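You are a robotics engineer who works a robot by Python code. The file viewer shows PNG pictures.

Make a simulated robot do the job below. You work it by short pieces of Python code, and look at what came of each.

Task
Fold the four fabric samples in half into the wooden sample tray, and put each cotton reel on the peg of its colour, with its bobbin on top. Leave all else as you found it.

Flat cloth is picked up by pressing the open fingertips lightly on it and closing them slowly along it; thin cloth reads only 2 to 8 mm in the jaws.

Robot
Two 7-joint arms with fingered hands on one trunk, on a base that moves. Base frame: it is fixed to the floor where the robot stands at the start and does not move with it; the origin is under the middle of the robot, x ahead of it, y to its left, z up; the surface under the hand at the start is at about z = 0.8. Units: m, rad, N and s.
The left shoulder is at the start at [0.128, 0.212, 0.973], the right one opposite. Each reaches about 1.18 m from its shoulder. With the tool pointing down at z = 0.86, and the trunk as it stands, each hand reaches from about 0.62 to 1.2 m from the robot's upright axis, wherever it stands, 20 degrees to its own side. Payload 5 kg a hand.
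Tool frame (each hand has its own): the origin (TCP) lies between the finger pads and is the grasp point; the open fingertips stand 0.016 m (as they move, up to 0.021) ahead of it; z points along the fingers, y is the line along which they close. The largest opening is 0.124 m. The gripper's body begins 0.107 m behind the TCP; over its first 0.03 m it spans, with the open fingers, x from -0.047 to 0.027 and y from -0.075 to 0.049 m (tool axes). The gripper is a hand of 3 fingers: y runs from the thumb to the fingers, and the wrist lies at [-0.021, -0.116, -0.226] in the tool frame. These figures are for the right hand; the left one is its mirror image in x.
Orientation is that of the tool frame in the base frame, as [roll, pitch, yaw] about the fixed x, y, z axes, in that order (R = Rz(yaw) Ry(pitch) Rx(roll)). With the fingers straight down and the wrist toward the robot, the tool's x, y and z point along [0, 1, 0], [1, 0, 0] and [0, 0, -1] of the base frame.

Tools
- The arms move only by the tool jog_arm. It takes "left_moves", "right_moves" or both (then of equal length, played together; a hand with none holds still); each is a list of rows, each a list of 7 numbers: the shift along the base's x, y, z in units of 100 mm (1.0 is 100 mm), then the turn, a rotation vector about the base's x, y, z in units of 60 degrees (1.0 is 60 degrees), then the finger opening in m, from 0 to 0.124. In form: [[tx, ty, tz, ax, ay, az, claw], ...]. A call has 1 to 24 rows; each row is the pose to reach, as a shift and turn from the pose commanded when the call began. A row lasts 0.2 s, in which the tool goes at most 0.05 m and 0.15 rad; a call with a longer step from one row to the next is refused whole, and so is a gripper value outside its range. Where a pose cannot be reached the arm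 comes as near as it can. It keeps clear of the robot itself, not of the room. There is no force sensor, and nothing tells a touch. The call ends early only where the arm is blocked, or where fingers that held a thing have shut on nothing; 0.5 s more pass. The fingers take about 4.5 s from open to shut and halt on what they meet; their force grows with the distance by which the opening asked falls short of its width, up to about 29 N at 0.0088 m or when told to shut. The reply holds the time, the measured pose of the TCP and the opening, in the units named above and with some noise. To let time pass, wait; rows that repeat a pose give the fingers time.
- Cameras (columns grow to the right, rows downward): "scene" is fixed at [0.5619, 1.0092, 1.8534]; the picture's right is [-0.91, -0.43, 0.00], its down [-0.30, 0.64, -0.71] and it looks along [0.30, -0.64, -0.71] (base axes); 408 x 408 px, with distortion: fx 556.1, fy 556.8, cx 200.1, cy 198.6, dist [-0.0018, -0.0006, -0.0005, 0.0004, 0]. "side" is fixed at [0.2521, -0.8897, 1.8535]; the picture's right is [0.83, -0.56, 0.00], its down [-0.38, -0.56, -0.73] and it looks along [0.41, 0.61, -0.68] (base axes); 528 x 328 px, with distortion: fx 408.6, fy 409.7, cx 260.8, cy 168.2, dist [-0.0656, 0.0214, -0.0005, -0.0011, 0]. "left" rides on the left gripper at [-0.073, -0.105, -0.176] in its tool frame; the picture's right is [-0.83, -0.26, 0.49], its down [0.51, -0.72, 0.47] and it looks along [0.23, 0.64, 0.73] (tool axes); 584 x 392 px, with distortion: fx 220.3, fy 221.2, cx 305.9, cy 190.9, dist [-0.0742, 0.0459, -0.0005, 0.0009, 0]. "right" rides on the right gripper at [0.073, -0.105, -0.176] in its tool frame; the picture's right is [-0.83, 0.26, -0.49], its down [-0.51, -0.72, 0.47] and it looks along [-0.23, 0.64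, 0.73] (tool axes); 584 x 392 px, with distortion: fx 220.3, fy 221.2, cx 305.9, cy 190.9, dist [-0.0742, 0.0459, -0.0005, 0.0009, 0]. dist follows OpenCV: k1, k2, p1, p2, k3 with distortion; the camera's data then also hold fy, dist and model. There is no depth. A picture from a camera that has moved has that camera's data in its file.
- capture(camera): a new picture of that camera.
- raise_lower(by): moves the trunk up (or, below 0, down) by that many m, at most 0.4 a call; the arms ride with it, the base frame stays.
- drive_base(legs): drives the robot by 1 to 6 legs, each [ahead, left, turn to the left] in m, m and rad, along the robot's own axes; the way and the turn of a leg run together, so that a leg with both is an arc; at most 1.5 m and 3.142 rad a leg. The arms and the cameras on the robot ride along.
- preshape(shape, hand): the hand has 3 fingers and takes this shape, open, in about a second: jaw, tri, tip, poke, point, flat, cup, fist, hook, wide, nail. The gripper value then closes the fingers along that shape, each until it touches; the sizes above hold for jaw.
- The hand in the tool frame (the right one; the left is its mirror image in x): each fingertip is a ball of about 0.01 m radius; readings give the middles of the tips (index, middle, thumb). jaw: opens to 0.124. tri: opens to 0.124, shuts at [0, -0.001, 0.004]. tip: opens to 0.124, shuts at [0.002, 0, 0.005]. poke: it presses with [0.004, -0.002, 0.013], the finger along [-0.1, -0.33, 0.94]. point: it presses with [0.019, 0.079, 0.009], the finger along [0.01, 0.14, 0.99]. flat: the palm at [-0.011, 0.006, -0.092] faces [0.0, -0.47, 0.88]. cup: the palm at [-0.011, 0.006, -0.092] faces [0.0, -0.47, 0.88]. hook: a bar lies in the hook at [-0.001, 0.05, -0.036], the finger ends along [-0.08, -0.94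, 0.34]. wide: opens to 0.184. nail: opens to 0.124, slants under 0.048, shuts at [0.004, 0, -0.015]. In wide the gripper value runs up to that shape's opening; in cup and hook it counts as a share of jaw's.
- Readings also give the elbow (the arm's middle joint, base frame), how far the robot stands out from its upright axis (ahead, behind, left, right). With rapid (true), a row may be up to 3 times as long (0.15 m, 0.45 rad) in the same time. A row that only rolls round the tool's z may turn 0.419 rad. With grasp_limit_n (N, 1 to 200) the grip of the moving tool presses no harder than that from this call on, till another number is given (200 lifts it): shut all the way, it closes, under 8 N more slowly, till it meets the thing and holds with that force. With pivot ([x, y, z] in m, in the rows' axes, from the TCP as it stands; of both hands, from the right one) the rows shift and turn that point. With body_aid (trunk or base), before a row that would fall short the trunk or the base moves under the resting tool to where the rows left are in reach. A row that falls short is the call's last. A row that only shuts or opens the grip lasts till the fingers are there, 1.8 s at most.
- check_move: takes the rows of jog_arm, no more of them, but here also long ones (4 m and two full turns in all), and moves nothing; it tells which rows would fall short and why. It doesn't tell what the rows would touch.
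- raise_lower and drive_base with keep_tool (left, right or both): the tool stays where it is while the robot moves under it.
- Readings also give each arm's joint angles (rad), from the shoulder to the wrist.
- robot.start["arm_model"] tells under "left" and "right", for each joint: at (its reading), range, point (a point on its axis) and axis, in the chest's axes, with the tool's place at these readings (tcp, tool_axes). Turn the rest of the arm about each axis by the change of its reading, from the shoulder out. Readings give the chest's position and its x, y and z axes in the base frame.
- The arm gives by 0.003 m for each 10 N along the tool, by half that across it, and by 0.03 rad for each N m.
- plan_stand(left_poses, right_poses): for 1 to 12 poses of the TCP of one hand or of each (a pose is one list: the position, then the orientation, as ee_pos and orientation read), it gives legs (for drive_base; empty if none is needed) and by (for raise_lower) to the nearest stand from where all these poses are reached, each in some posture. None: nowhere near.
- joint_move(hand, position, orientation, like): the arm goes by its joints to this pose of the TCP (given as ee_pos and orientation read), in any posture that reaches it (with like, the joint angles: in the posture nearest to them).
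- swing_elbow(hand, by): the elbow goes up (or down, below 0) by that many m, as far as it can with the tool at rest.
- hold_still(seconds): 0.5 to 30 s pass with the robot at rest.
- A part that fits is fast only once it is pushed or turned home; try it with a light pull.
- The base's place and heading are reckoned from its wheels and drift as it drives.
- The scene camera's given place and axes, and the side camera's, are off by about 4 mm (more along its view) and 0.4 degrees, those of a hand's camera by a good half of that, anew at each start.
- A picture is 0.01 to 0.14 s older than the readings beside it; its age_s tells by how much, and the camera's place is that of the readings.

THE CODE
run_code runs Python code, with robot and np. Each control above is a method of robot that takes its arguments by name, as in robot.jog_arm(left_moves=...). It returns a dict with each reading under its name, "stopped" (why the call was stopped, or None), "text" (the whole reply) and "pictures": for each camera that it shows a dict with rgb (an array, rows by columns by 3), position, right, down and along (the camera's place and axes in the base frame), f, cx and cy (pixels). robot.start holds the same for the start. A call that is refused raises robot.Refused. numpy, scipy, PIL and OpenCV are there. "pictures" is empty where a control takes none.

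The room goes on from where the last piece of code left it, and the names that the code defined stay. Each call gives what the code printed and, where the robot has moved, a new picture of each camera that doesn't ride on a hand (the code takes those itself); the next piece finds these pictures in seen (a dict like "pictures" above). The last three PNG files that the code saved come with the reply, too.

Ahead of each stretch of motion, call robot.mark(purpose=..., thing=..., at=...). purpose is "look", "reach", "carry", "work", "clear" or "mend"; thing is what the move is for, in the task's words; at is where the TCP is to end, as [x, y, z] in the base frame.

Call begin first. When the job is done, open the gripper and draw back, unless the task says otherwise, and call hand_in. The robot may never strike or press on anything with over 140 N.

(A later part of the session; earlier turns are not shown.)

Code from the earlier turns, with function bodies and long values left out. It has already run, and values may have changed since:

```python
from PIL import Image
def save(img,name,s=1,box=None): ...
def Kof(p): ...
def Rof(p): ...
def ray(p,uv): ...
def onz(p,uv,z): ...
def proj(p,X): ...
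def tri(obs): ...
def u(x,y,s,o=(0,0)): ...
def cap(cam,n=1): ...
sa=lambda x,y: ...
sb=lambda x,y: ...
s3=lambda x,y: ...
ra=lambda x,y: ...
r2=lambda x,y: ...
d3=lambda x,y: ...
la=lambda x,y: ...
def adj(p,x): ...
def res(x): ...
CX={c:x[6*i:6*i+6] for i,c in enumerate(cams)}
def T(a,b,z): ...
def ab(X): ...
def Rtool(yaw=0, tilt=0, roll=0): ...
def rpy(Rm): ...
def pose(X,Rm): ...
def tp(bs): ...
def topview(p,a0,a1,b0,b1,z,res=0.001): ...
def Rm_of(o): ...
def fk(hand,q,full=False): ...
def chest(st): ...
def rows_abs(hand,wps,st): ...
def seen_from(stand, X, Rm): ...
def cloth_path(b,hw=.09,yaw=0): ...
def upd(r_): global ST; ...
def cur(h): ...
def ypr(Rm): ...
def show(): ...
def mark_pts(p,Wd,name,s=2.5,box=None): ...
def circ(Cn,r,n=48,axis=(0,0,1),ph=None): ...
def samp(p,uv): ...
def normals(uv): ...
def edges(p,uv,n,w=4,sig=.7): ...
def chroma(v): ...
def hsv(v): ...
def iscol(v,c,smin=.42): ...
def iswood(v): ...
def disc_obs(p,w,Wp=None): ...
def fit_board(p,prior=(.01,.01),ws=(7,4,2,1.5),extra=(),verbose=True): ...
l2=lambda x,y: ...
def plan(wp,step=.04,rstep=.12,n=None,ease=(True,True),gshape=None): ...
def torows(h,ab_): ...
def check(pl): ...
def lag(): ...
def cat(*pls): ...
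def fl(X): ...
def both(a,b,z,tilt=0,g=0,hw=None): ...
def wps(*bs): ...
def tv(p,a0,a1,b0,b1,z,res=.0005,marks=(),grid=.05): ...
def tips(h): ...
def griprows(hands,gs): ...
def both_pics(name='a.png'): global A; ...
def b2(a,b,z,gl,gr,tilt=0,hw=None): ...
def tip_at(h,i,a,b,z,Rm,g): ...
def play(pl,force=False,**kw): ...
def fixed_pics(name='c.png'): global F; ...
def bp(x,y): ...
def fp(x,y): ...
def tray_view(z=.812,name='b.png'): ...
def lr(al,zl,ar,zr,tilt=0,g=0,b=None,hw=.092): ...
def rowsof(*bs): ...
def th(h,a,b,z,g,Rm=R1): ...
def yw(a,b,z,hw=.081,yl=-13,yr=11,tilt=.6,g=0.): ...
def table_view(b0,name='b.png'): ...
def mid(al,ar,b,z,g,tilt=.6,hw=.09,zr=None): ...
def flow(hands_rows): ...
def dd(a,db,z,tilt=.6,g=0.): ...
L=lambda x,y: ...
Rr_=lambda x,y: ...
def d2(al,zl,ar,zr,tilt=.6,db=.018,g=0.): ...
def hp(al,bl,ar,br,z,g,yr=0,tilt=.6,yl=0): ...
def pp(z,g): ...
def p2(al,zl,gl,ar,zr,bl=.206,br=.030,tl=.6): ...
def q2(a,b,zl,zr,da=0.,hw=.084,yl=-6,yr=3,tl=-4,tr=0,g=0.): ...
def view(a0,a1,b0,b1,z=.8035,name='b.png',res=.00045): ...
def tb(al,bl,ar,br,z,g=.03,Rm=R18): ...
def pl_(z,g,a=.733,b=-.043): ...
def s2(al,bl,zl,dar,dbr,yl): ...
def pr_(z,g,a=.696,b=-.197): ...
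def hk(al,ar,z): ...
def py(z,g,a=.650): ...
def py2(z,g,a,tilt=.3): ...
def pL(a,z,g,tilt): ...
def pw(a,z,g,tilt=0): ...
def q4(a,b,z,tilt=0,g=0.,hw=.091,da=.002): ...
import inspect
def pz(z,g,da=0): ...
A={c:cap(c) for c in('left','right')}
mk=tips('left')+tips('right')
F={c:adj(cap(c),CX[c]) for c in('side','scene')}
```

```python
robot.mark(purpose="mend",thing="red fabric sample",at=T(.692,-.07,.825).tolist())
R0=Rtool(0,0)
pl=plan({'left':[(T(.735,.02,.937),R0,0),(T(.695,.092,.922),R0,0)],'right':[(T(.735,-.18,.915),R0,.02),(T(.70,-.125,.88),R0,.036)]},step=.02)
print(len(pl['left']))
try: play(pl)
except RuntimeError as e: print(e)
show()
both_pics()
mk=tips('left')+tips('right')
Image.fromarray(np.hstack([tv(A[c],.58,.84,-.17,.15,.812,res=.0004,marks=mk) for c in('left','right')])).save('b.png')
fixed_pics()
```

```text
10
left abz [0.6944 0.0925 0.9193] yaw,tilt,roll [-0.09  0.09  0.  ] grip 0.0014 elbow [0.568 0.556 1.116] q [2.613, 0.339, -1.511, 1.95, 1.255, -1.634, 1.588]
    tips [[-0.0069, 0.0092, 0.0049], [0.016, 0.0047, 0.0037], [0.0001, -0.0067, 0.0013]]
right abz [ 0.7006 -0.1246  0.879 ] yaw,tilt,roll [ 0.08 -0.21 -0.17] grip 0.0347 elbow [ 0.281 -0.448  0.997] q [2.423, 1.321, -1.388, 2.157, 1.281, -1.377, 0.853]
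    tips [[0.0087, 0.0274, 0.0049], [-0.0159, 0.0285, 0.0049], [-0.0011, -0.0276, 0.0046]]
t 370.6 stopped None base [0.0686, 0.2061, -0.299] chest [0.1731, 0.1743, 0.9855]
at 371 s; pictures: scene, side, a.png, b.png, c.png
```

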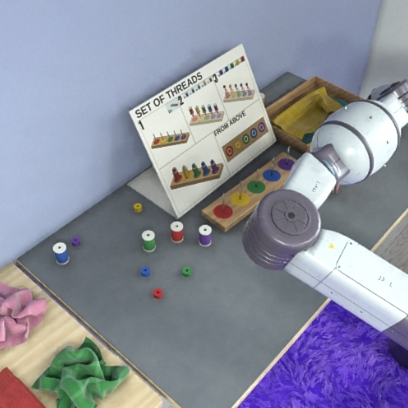

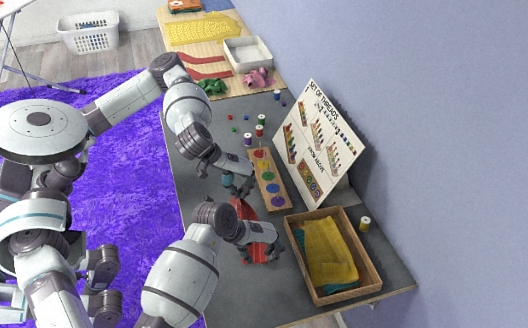

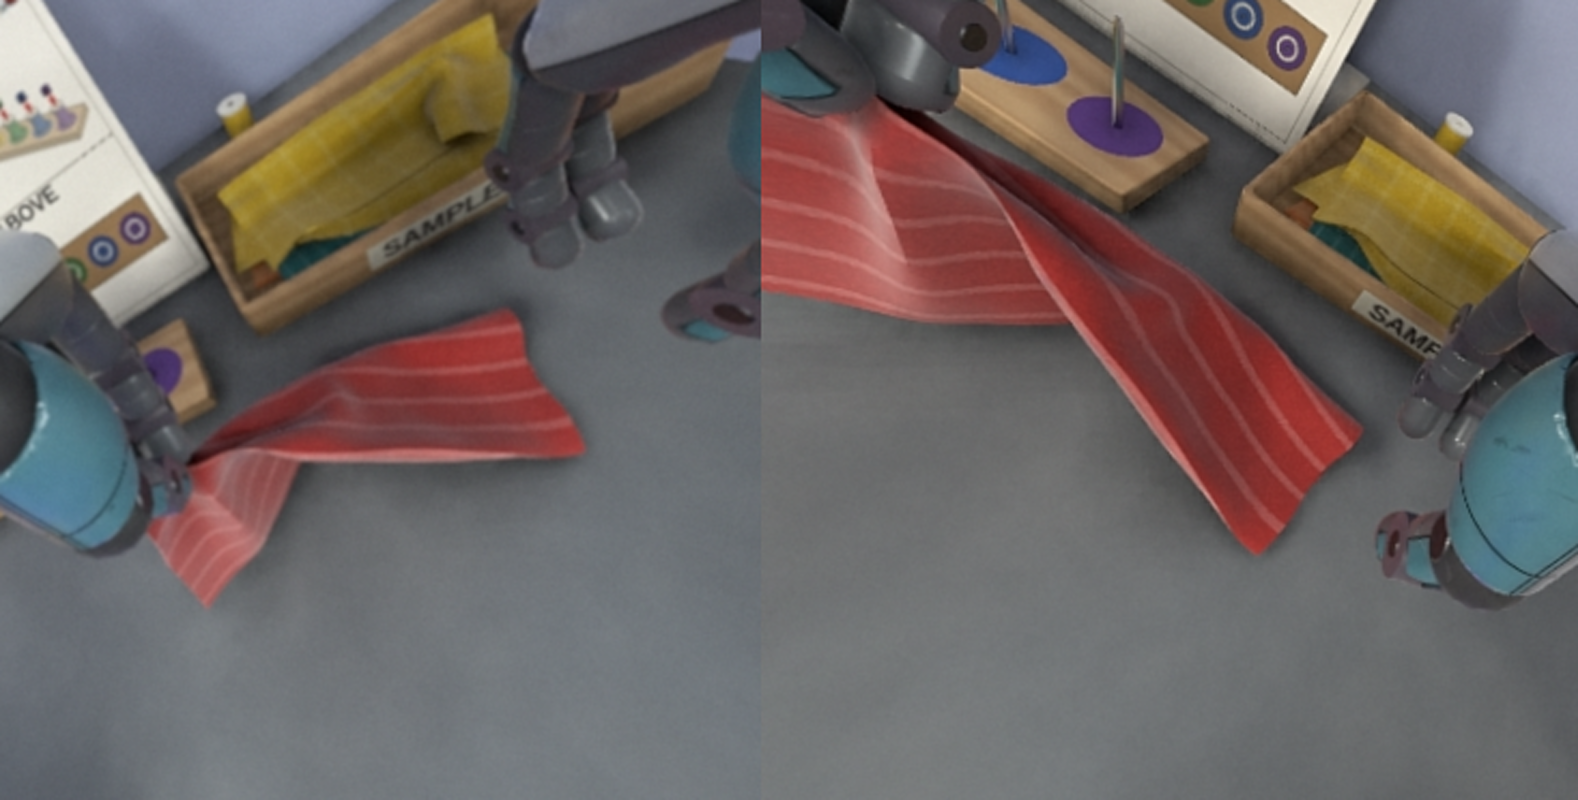

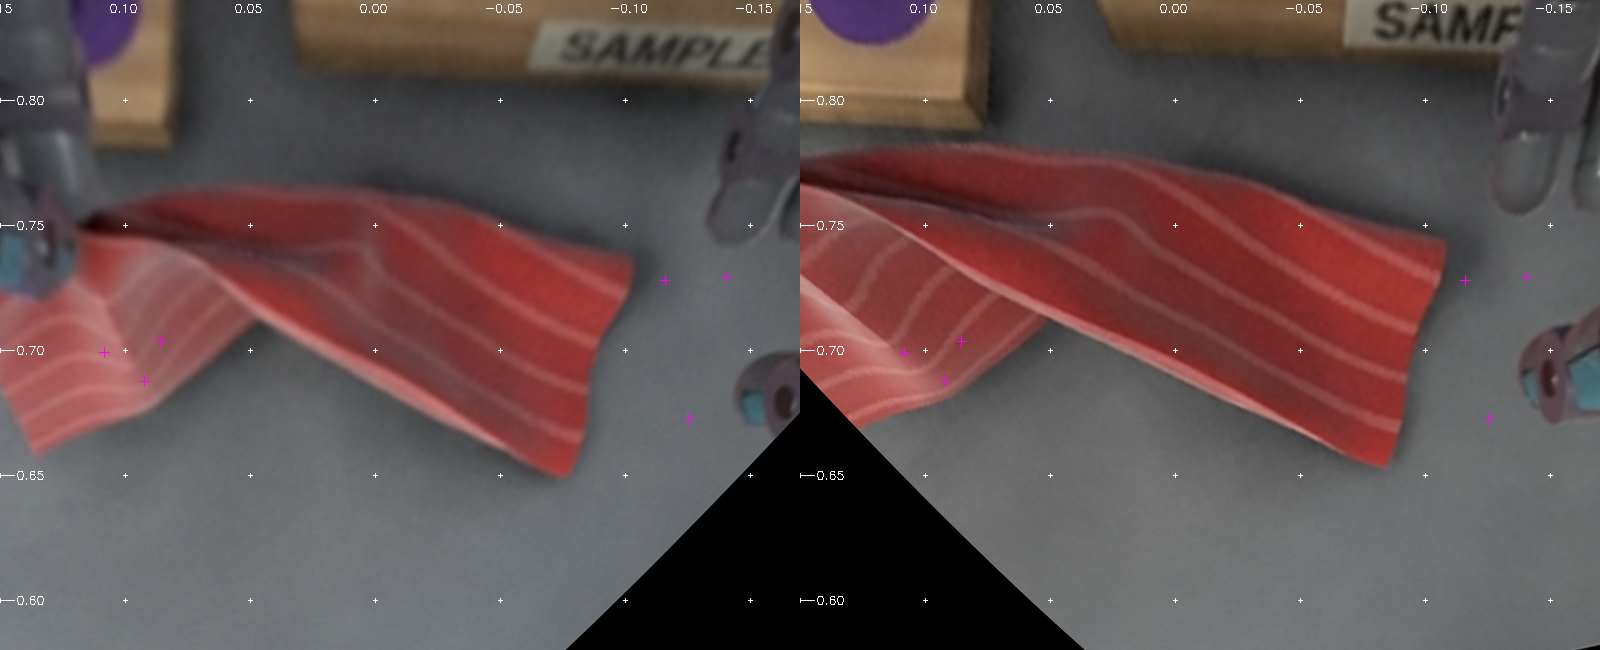

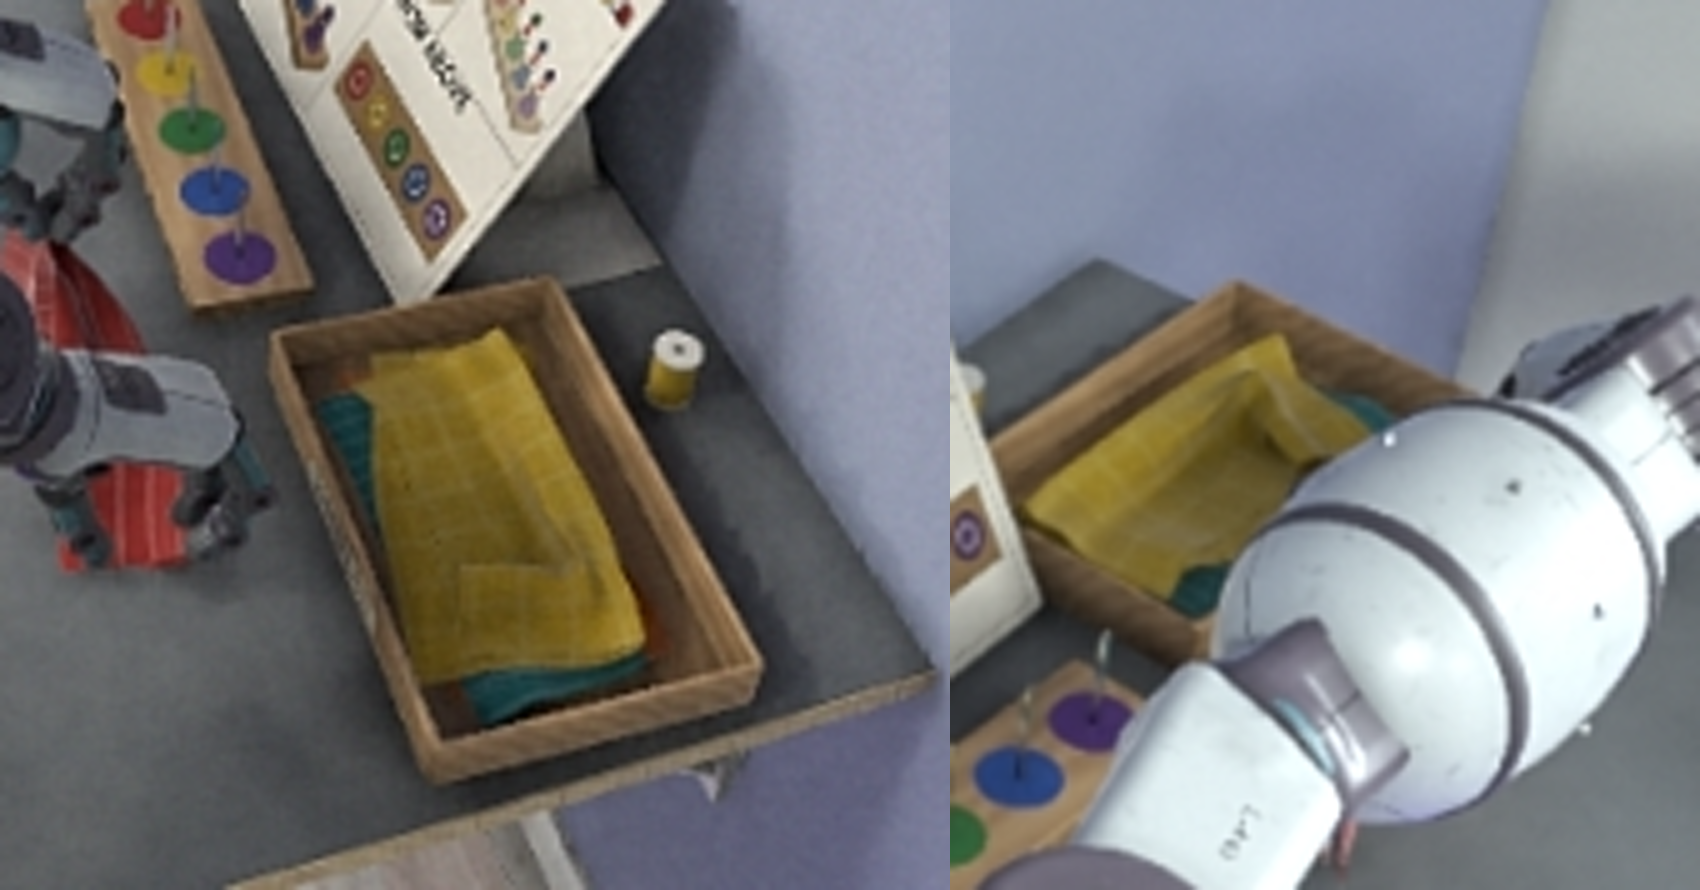

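```python
A={c:cap(c) for c in('left','right')}
save(A['left']['rgb'],'a.png',7,(300,150,520,310))
save(A['right']['rgb'],'b.png',5,(20,50,320,290))
save(F['side']['rgb'],'c.png',14,(225,185,295,275))
```

```text
at 371 s; pictures: a.png, b.png, c.png
```

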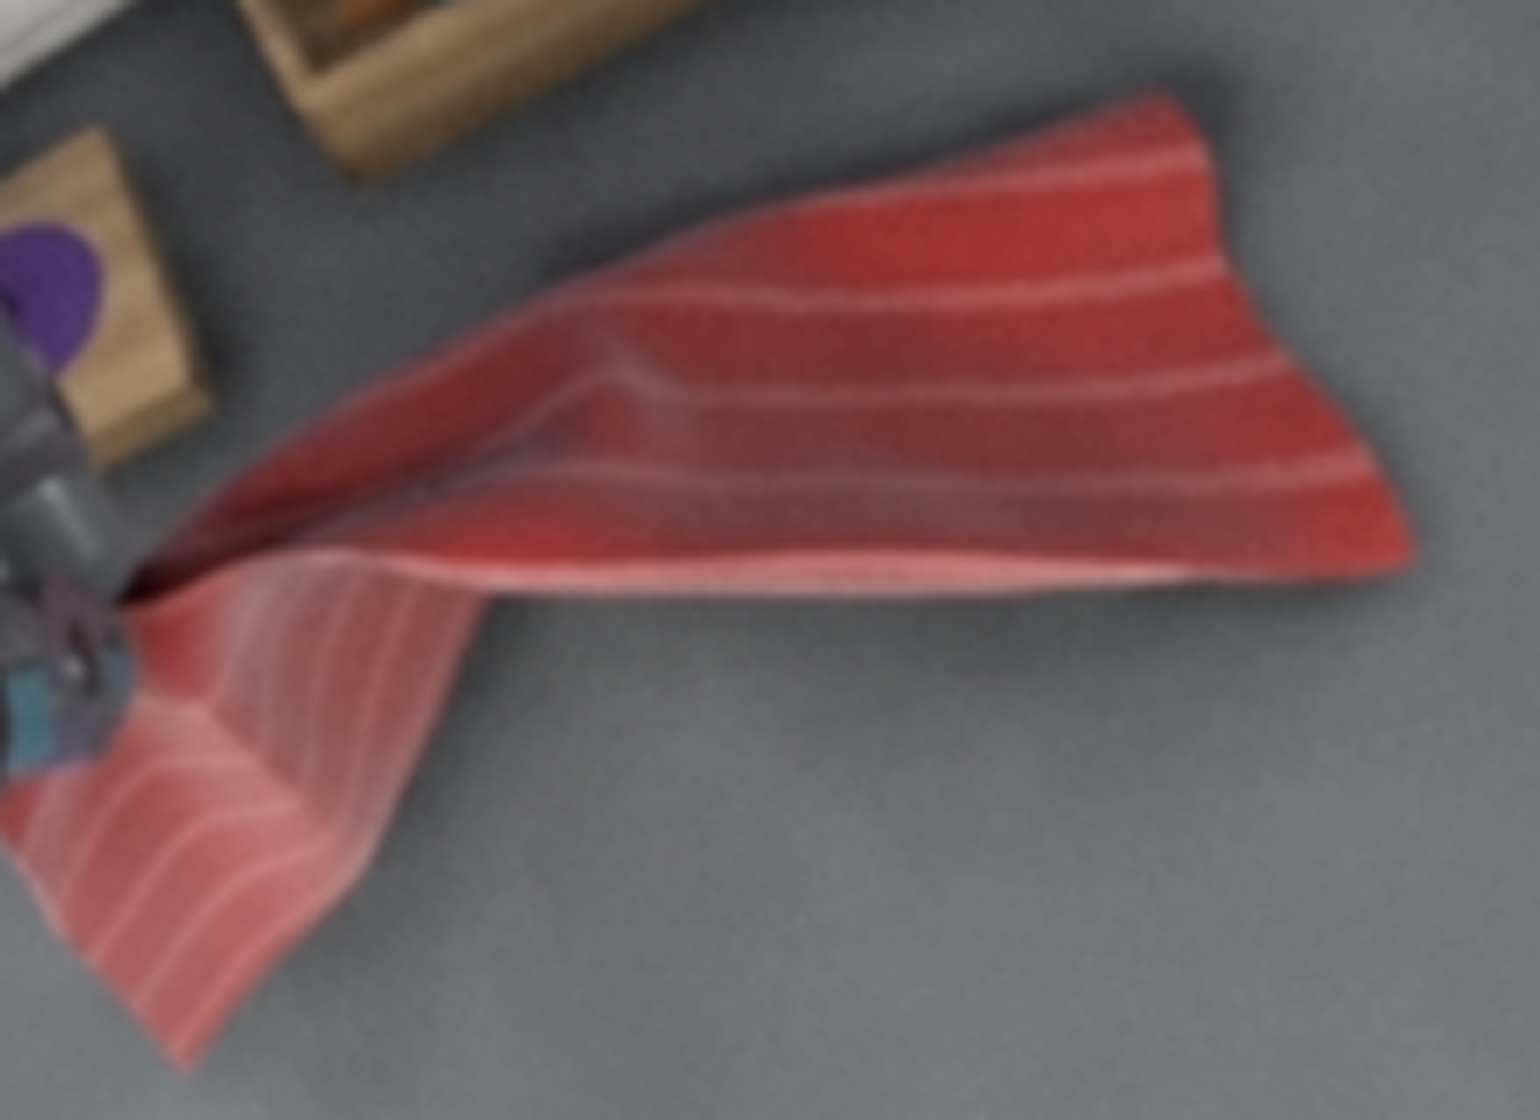

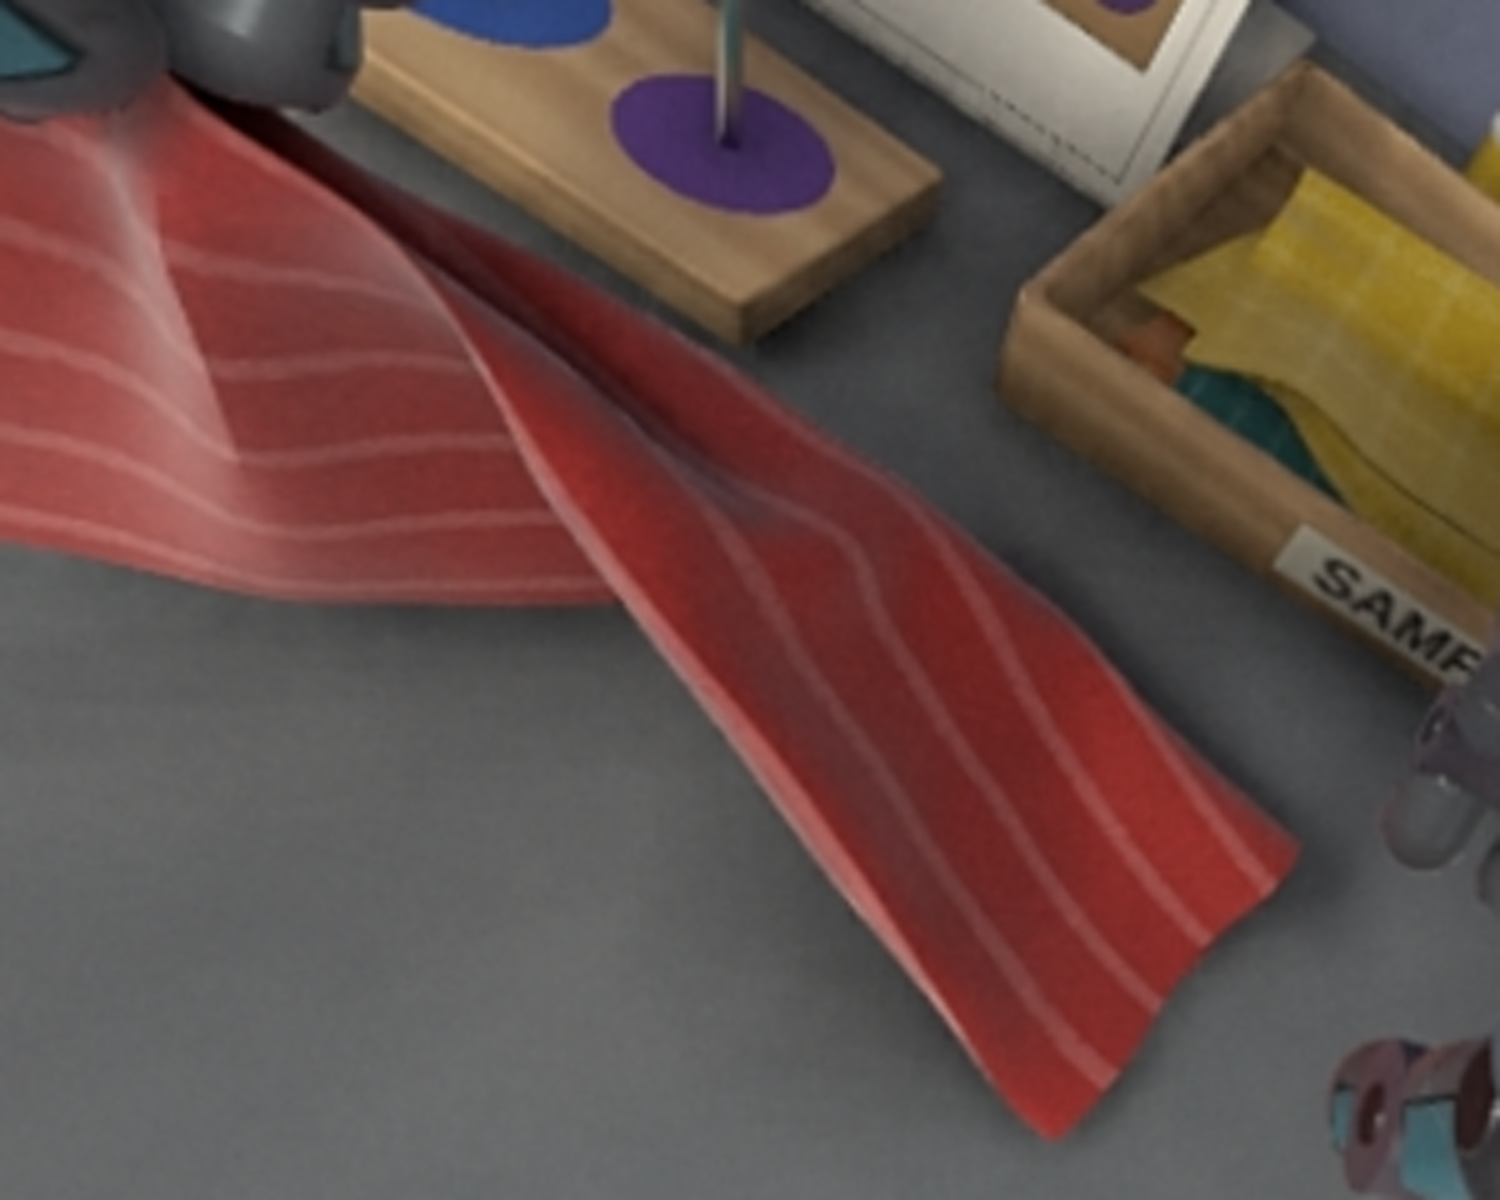

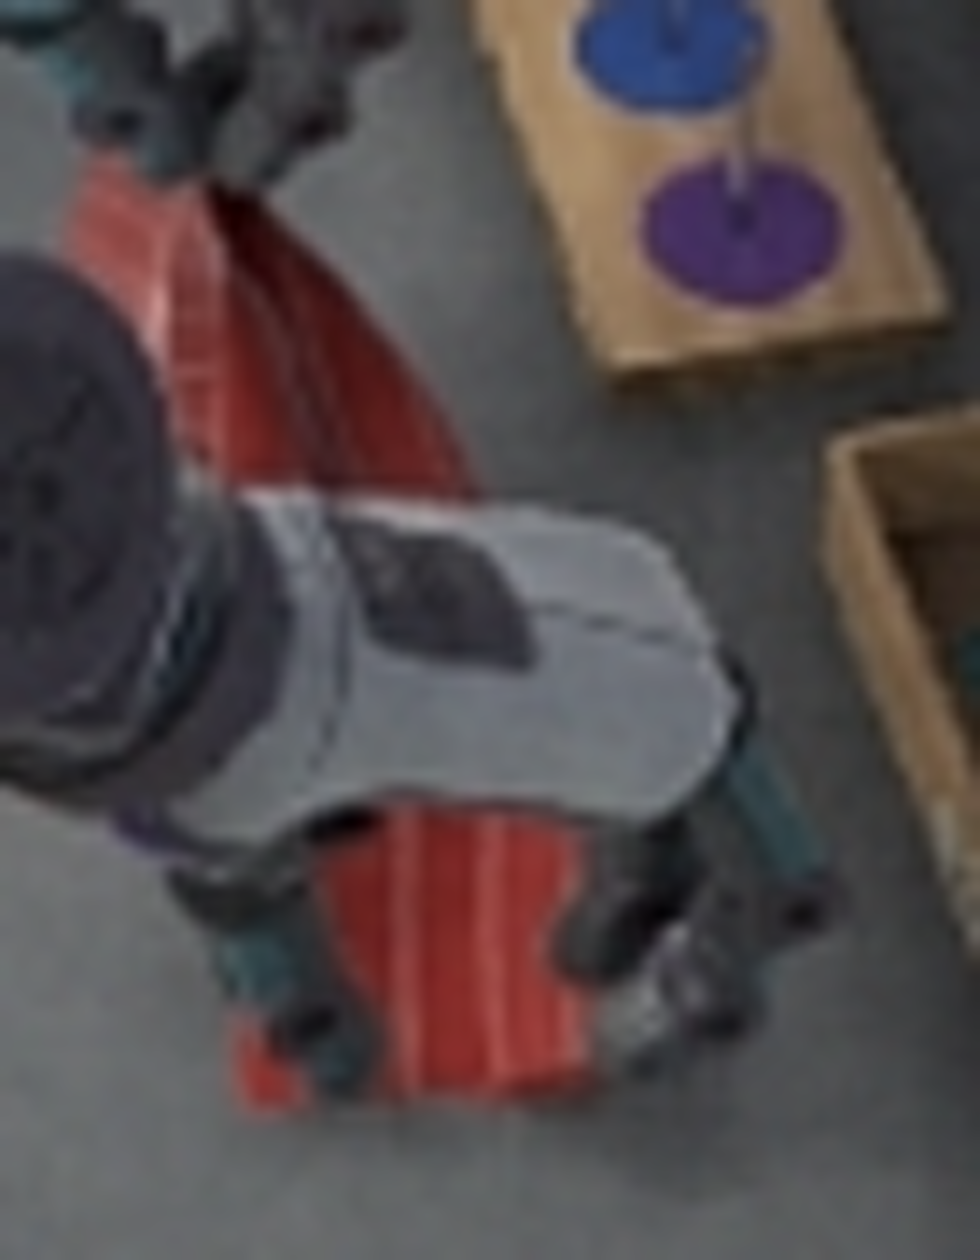

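```python
UL=lambda x,y:(A['left'],u(x,y,7,(300,150))); UR=lambda x,y:(A['right'],u(x,y,5,(20,50))); US=lambda x,y:(F['side'],u(x,y,14,(225,185)))
for nm,o in [('crest',[UR(1055,1140),US(250,1112)]),('s8',[UR(1160,1005),US(412,1095)]),('s9',[UR(1208,942),US(503,1085)]),('s10',[UR(1272,888),US(575,1070)])]:
    X,e=tri(o); print(nm,ab(X).round(4),e)
# where does the left camera put these points (offset)
for nm,o,l in [('crest',[UR(1055,1140),US(250,1112)],(1418,555)),('s8',[UR(1160,1005),US(412,1095)],(1282,358)),('s9',[UR(1208,942),US(503,1085)],(1222,262))]:
    X,e=tri(o); print(nm,proj(A['left'],X)-UL(*l)[1])
# ridge silhouette rays of the right camera, met with planes z
for px in [(990,1065),(930,985),(860,905),(790,830),(700,705),(620,598),(520,455),(430,280),(250,140)]:
    print(px,[ab(onz(*UR(*px),z))[:2].round(3) for z in(.81,.82,.83,.845,.86,.88,.90)])
for px in [(1050,1020),(985,945),(920,850),(850,745)]:
    print('s7',px,[ab(onz(*UR(*px),z))[:2].round(3) for z in(.81,.82,.83,.845)])
for px in [(1100,945),(1030,855),(960,745)]:
    print('s8',px,[ab(onz(*UR(*px),z))[:2].round(3) for z in(.81,.82,.83,.845)])
```

```text
crest [ 0.6533 -0.0846  0.811 ] [array([-0.3,  0.7]), array([ 0.2, -0.1])]
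s8 [ 0.6874 -0.0922  0.8141] [array([-0.2,  0.8]), array([ 0.2, -0.2])]
s9 [ 0.7063 -0.096   0.8149] [array([-0.1,  0.3]), array([ 0.1, -0.1])]
s10 [ 0.7207 -0.103   0.825 ] [array([-0.1,  0.8]), array([ 0.2, -0.2])]
crest [ 4.1326 -5.5479]
s8 [ 5.0311 -6.3121]
s9 [ 4.258  -6.2413]
(990, 1065) [array([ 0.662, -0.066]), array([ 0.659, -0.065]), array([ 0.657, -0.065]), array([ 0.653, -0.064]), array([ 0.649, -0.063]), array([ 0.643, -0.062]), array([ 0.638, -0.061])]
(930, 985) [array([ 0.671, -0.047]), array([ 0.668, -0.047]), array([ 0.665, -0.047]), array([ 0.66 , -0.048]), array([ 0.656, -0.048]), array([ 0.65 , -0.048]), array([ 0.644, -0.049])]
(860, 905) [array([ 0.679, -0.026]), array([ 0.676, -0.027]), array([ 0.673, -0.028]), array([ 0.668, -0.03 ]), array([ 0.662, -0.031]), array([ 0.656, -0.033]), array([ 0.649, -0.036])]
(790, 830) [array([ 0.687, -0.006]), array([ 0.683, -0.008]), array([ 0.679, -0.009]), array([ 0.674, -0.012]), array([ 0.668, -0.015]), array([ 0.661, -0.019]), array([ 0.653, -0.023])]
(700, 705) [array([0.702, 0.025]), array([0.697, 0.022]), array([0.693, 0.018]), array([0.687, 0.014]), array([0.68 , 0.009]), array([0.672, 0.003]), array([ 0.663, -0.003])]
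(620, 598) [array([0.714, 0.052]), array([0.71 , 0.047]), array([0.705, 0.043]), array([0.697, 0.037]), array([0.69 , 0.031]), array([0.681, 0.022]), array([0.671, 0.014])]
(520, 455) [array([0.733, 0.088]), array([0.727, 0.082]), array([0.722, 0.076]), array([0.713, 0.068]), array([0.705, 0.059]), array([0.694, 0.048]), array([0.683, 0.036])]
(430, 280) [array([0.761, 0.129]), array([0.754, 0.122]), array([0.747, 0.114]), array([0.737, 0.103]), array([0.727, 0.092]), array([0.714, 0.077]), array([0.7  , 0.063])]
(250, 140) [array([0.769, 0.171]), array([0.762, 0.161]), array([0.755, 0.152]), array([0.745, 0.139]), array([0.734, 0.125]), array([0.72 , 0.107]), array([0.706, 0.089])]
s7 (1050, 1020) [array([ 0.676, -0.072]), array([ 0.673, -0.071]), array([ 0.669, -0.071]), array([ 0.664, -0.069])]
s7 (985, 945) [array([ 0.684, -0.052]), array([ 0.68 , -0.052]), array([ 0.677, -0.052]), array([ 0.671, -0.052])]
s7 (920, 850) [array([ 0.696, -0.03 ]), array([ 0.692, -0.031]), array([ 0.688, -0.032]), array([ 0.682, -0.033])]
s7 (850, 745) [array([ 0.71 , -0.005]), array([ 0.705, -0.007]), array([ 0.701, -0.008]), array([ 0.694, -0.011])]
s8 (1100, 945) [array([ 0.696, -0.074]), array([ 0.692, -0.073]), array([ 0.688, -0.073]), array([ 0.682, -0.071])]
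s8 (1030, 855) [array([ 0.707, -0.051]), array([ 0.703, -0.051]), array([ 0.698, -0.051]), array([ 0.691, -0.051])]
s8 (960, 745) [array([ 0.723, -0.024]), array([ 0.718, -0.025]), array([ 0.713, -0.026]), array([ 0.705, -0.028])]
at 371 s; pictures: none, as the robot has not moved
```

```python
RR=Rtool(-12,0); RL=Rtool(-10,0); XL=T(.695,.092,.922)
pl=plan({'left':[(XL,Rtool(-6,0),0),(XL,RL,0),(XL,RL,0)],'right':[(T(.683,-.08,.862),Rtool(-8,0),.04),(T(.675,-.058,.84),RR,.04),(T(.675,-.058,.8205),RR,.04)]},step=.018)
print(len(pl['left']),check(pl))
try: play(pl)
except RuntimeError as e: print(e)
show()
both_pics()
mk=tips('left')+tips('right')
Image.fromarray(np.hstack([tv(A[c],.58,.84,-.17,.15,.815,res=.0004,marks=mk) for c in('left','right')])).save('b.png')
```

```text
8 every row is in reach
left abz [0.6945 0.0921 0.9196] yaw,tilt,roll [-10.12  -0.03  -0.29] grip 0.0 elbow [0.565 0.575 1.104] q [2.581, 0.38, -1.489, 1.967, 1.246, -1.536, 1.422]
    tips [[-0.0121, 0.0048, 0.0032], [0.0155, 0.0037, 0.0059], [-0.0021, -0.0044, 0.001]]
right abz [ 0.6757 -0.0575  0.819 ] yaw,tilt,roll [-11.89   0.02   0.11] grip 0.0392 elbow [ 0.329 -0.43   0.989] q [2.351, 1.218, -1.447, 2.309, 1.079, -1.508, 1.295]
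    tips [[0.0088, 0.0304, 0.005], [-0.0149, 0.0287, 0.0045], [-0.0004, -0.03, 0.0041]]
t 372.7 stopped None base [0.0687, 0.2061, -0.299] chest [0.1726, 0.1748, 0.9875]
at 373 s; pictures: scene, side, a.png, b.png
```

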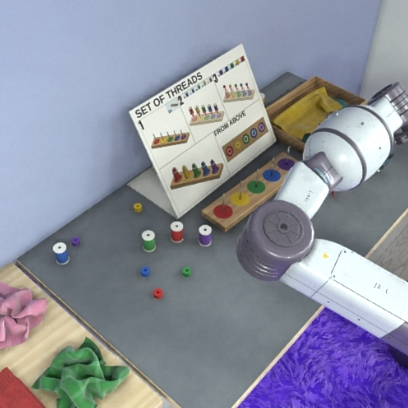

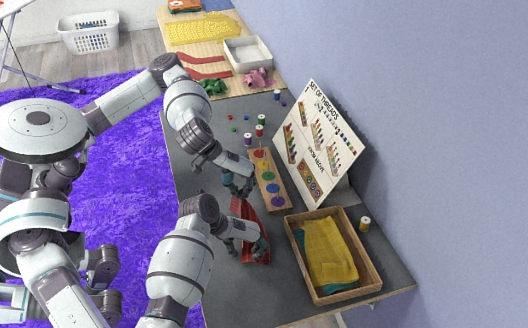

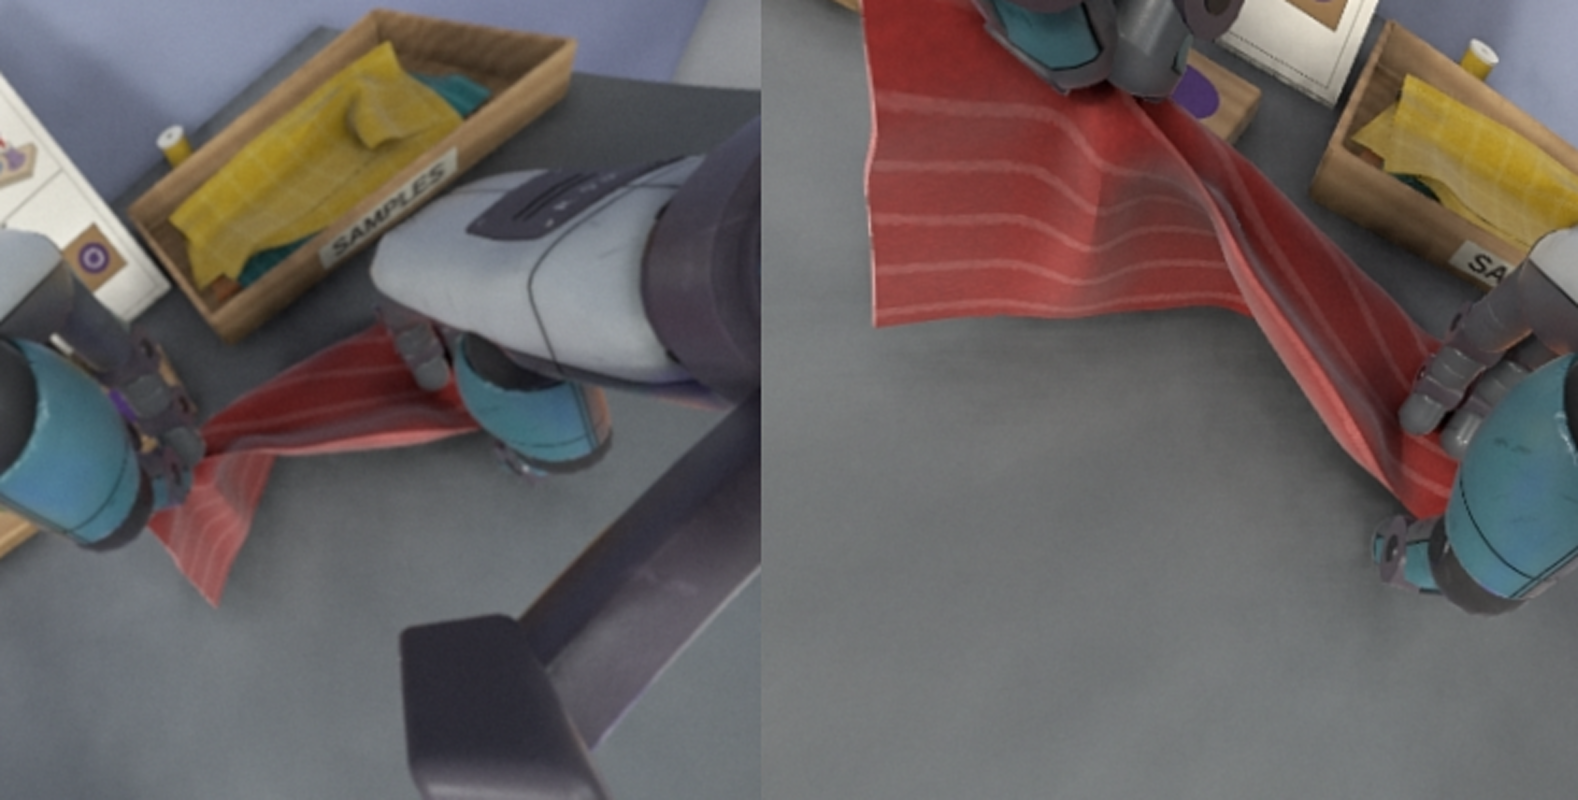

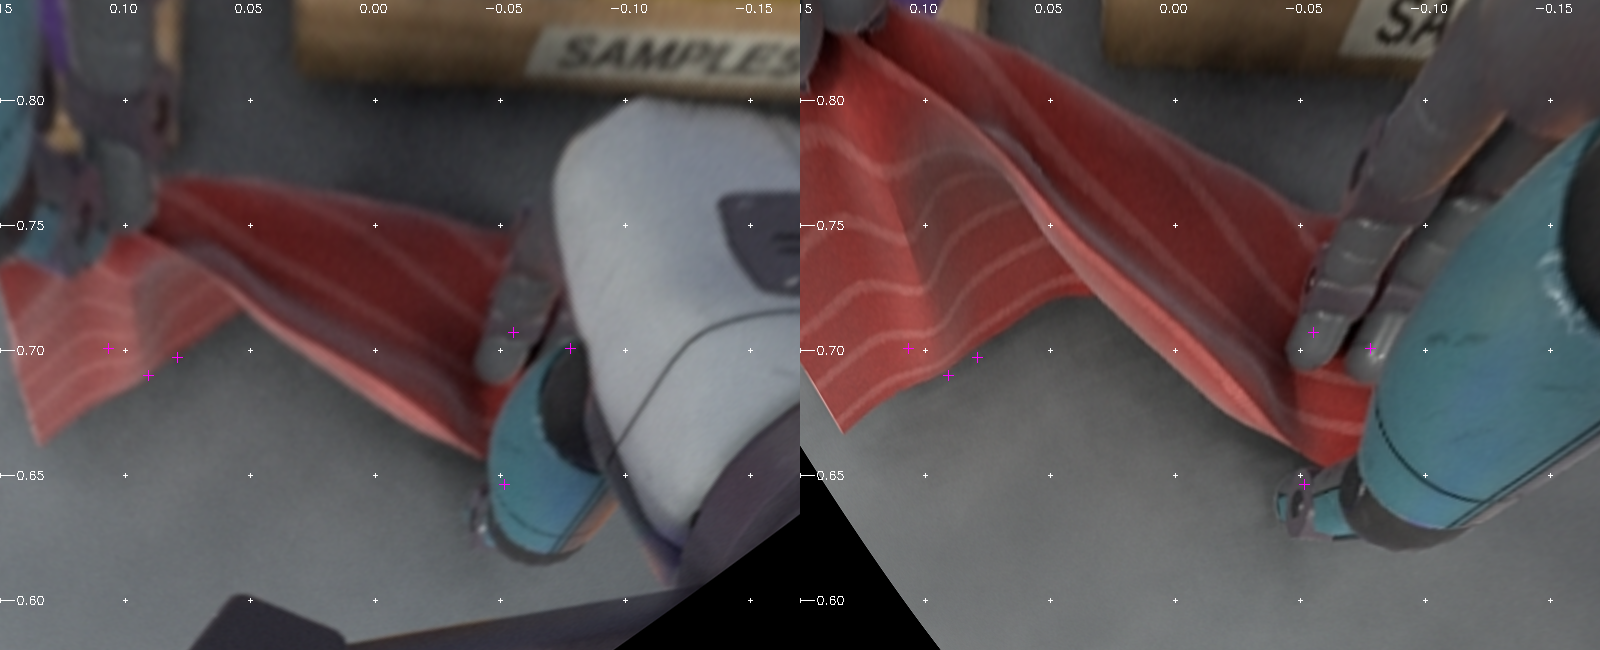

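```python
n_=np.array([np.cos(np.radians(-12)),np.sin(np.radians(-12))])
rows={'right':[(T(*(np.array([.675,-.058])-n_*.006*k/9),.8203+.0012*max(0,k-5)/4),RR,0.) for k in range(1,10)]}
try: play(rows)
except RuntimeError as e: print(e)
show()
both_pics()
mk=tips('left')+tips('right')
Image.fromarray(np.hstack([tv(A[c],.58,.84,-.17,.15,.815,res=.0004,marks=mk) for c in('left','right')])).save('b.png')
save(adj(cap('side'),CX['side'])['rgb'],'c.png',12,(215,175,305,275))
```

```text
left abz [0.6941 0.092  0.9197] yaw,tilt,roll [-10.12   0.09  -0.29] grip 0.0 elbow [0.565 0.575 1.104] q [2.581, 0.38, -1.489, 1.967, 1.246, -1.536, 1.422]
    tips [[-0.0043, 0.0081, 0.004], [0.0146, 0.0037, 0.006], [-0.0005, -0.0063, 0.0017]]
right abz [ 0.6707 -0.0564  0.8217] yaw,tilt,roll [-11.89   0.09   0.11] grip 0.0 elbow [ 0.327 -0.43   0.99 ] q [2.354, 1.222, -1.442, 2.321, 1.084, -1.517, 1.3]
    tips [[0.0091, 0.0034, 0.0049], [-0.0148, 0.0015, 0.0051], [-0.0017, -0.0014, 0.0027]]
t 378.3 stopped None base [0.0687, 0.2061, -0.299] chest [0.1723, 0.1749, 0.9875]
at 378 s; pictures: scene, side, a.png, b.png, c.png
```

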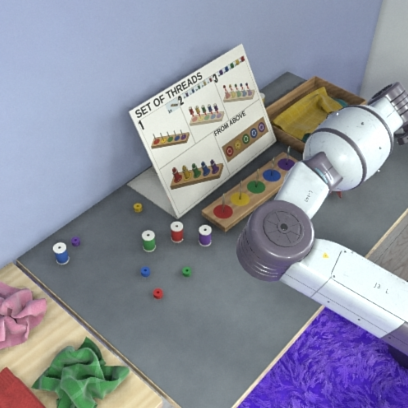

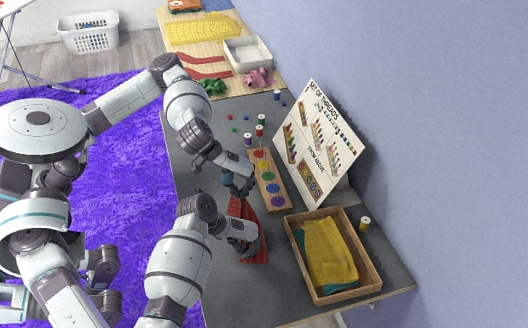

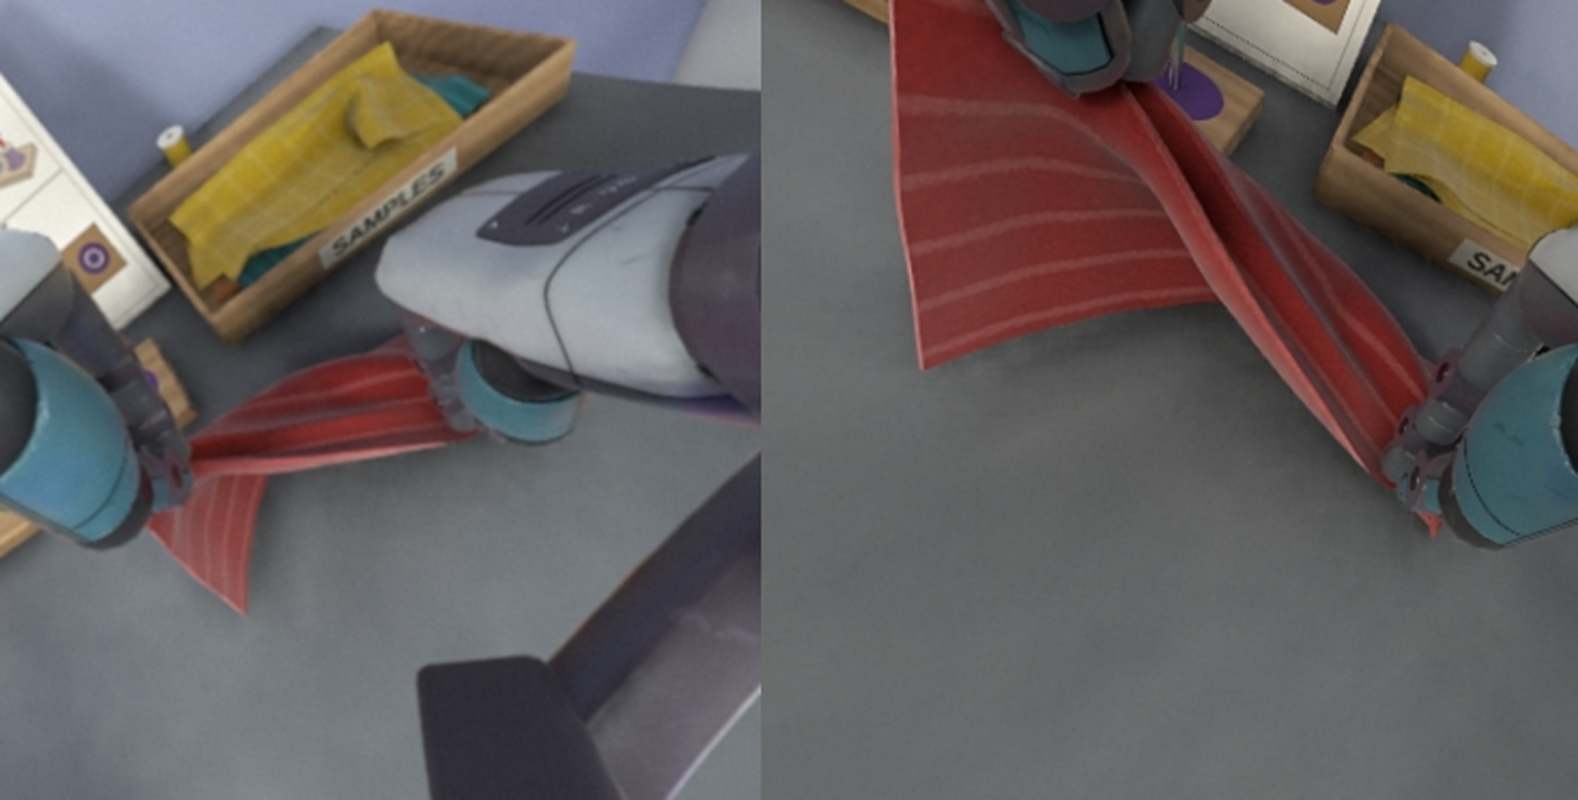

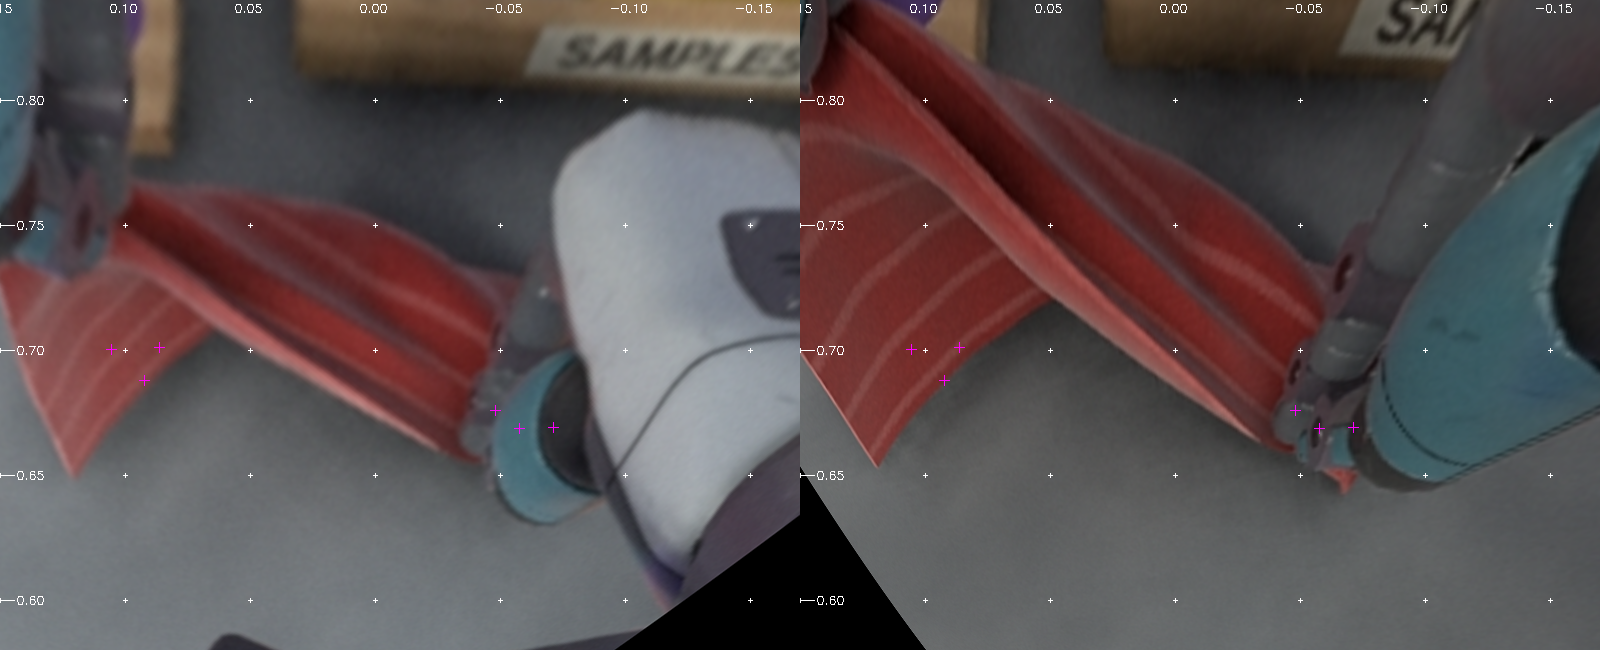

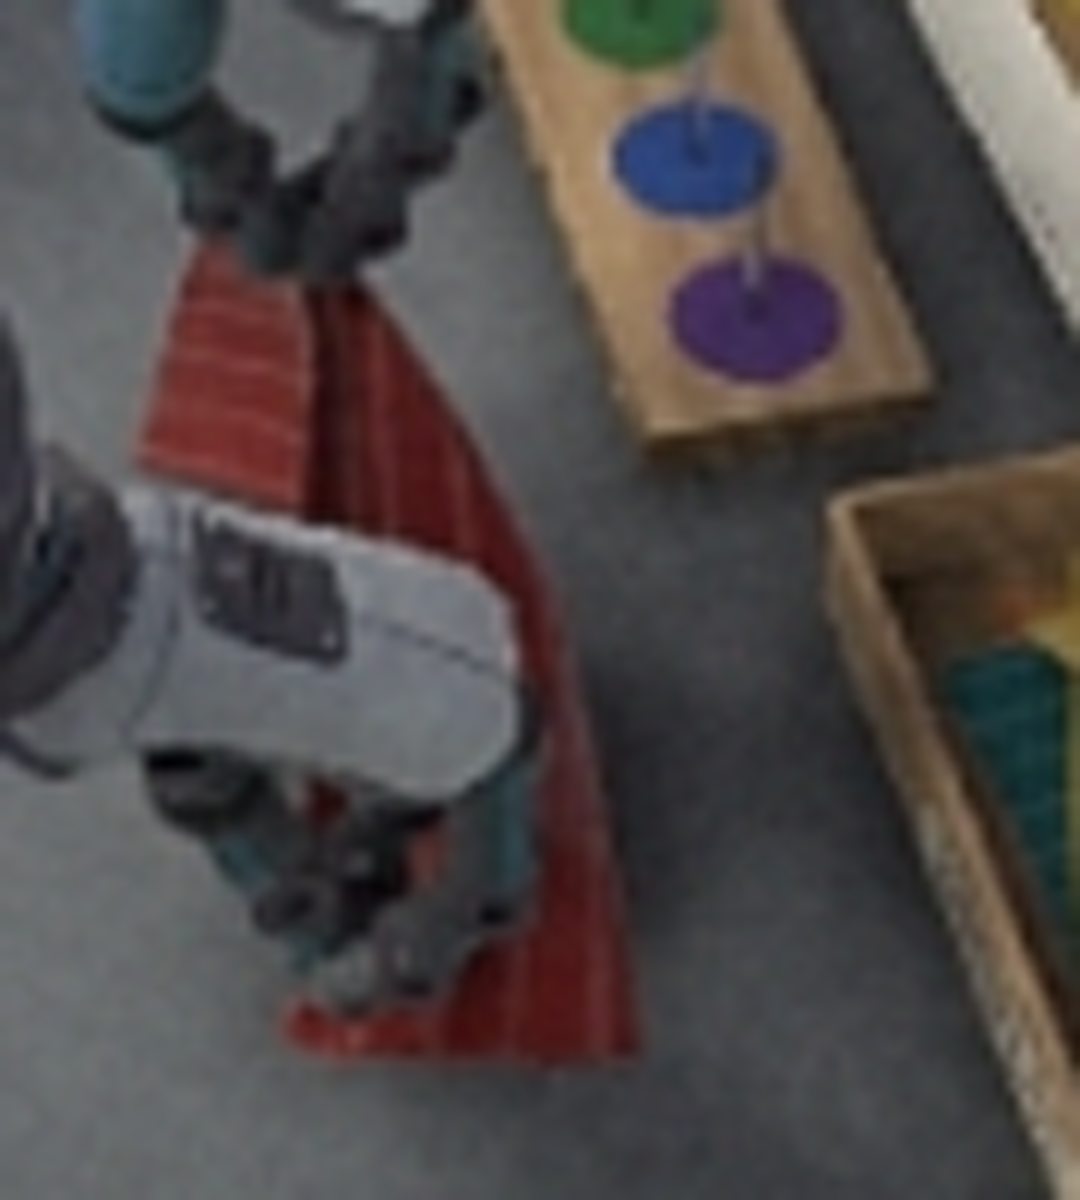

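```python
im=np.mean([cap('right')['rgb'].astype(float) for _ in range(3)],0)
save((255*(im/255)**.7).astype(np.uint8),'a.png',10,(240,175,370,285))
im=np.mean([cap('left')['rgb'].astype(float) for _ in range(3)],0)
save((255*(im/255)**.7).astype(np.uint8),'b.png',8,(290,150,490,280))
```

```text
at 378 s; pictures: a.png, b.png
```

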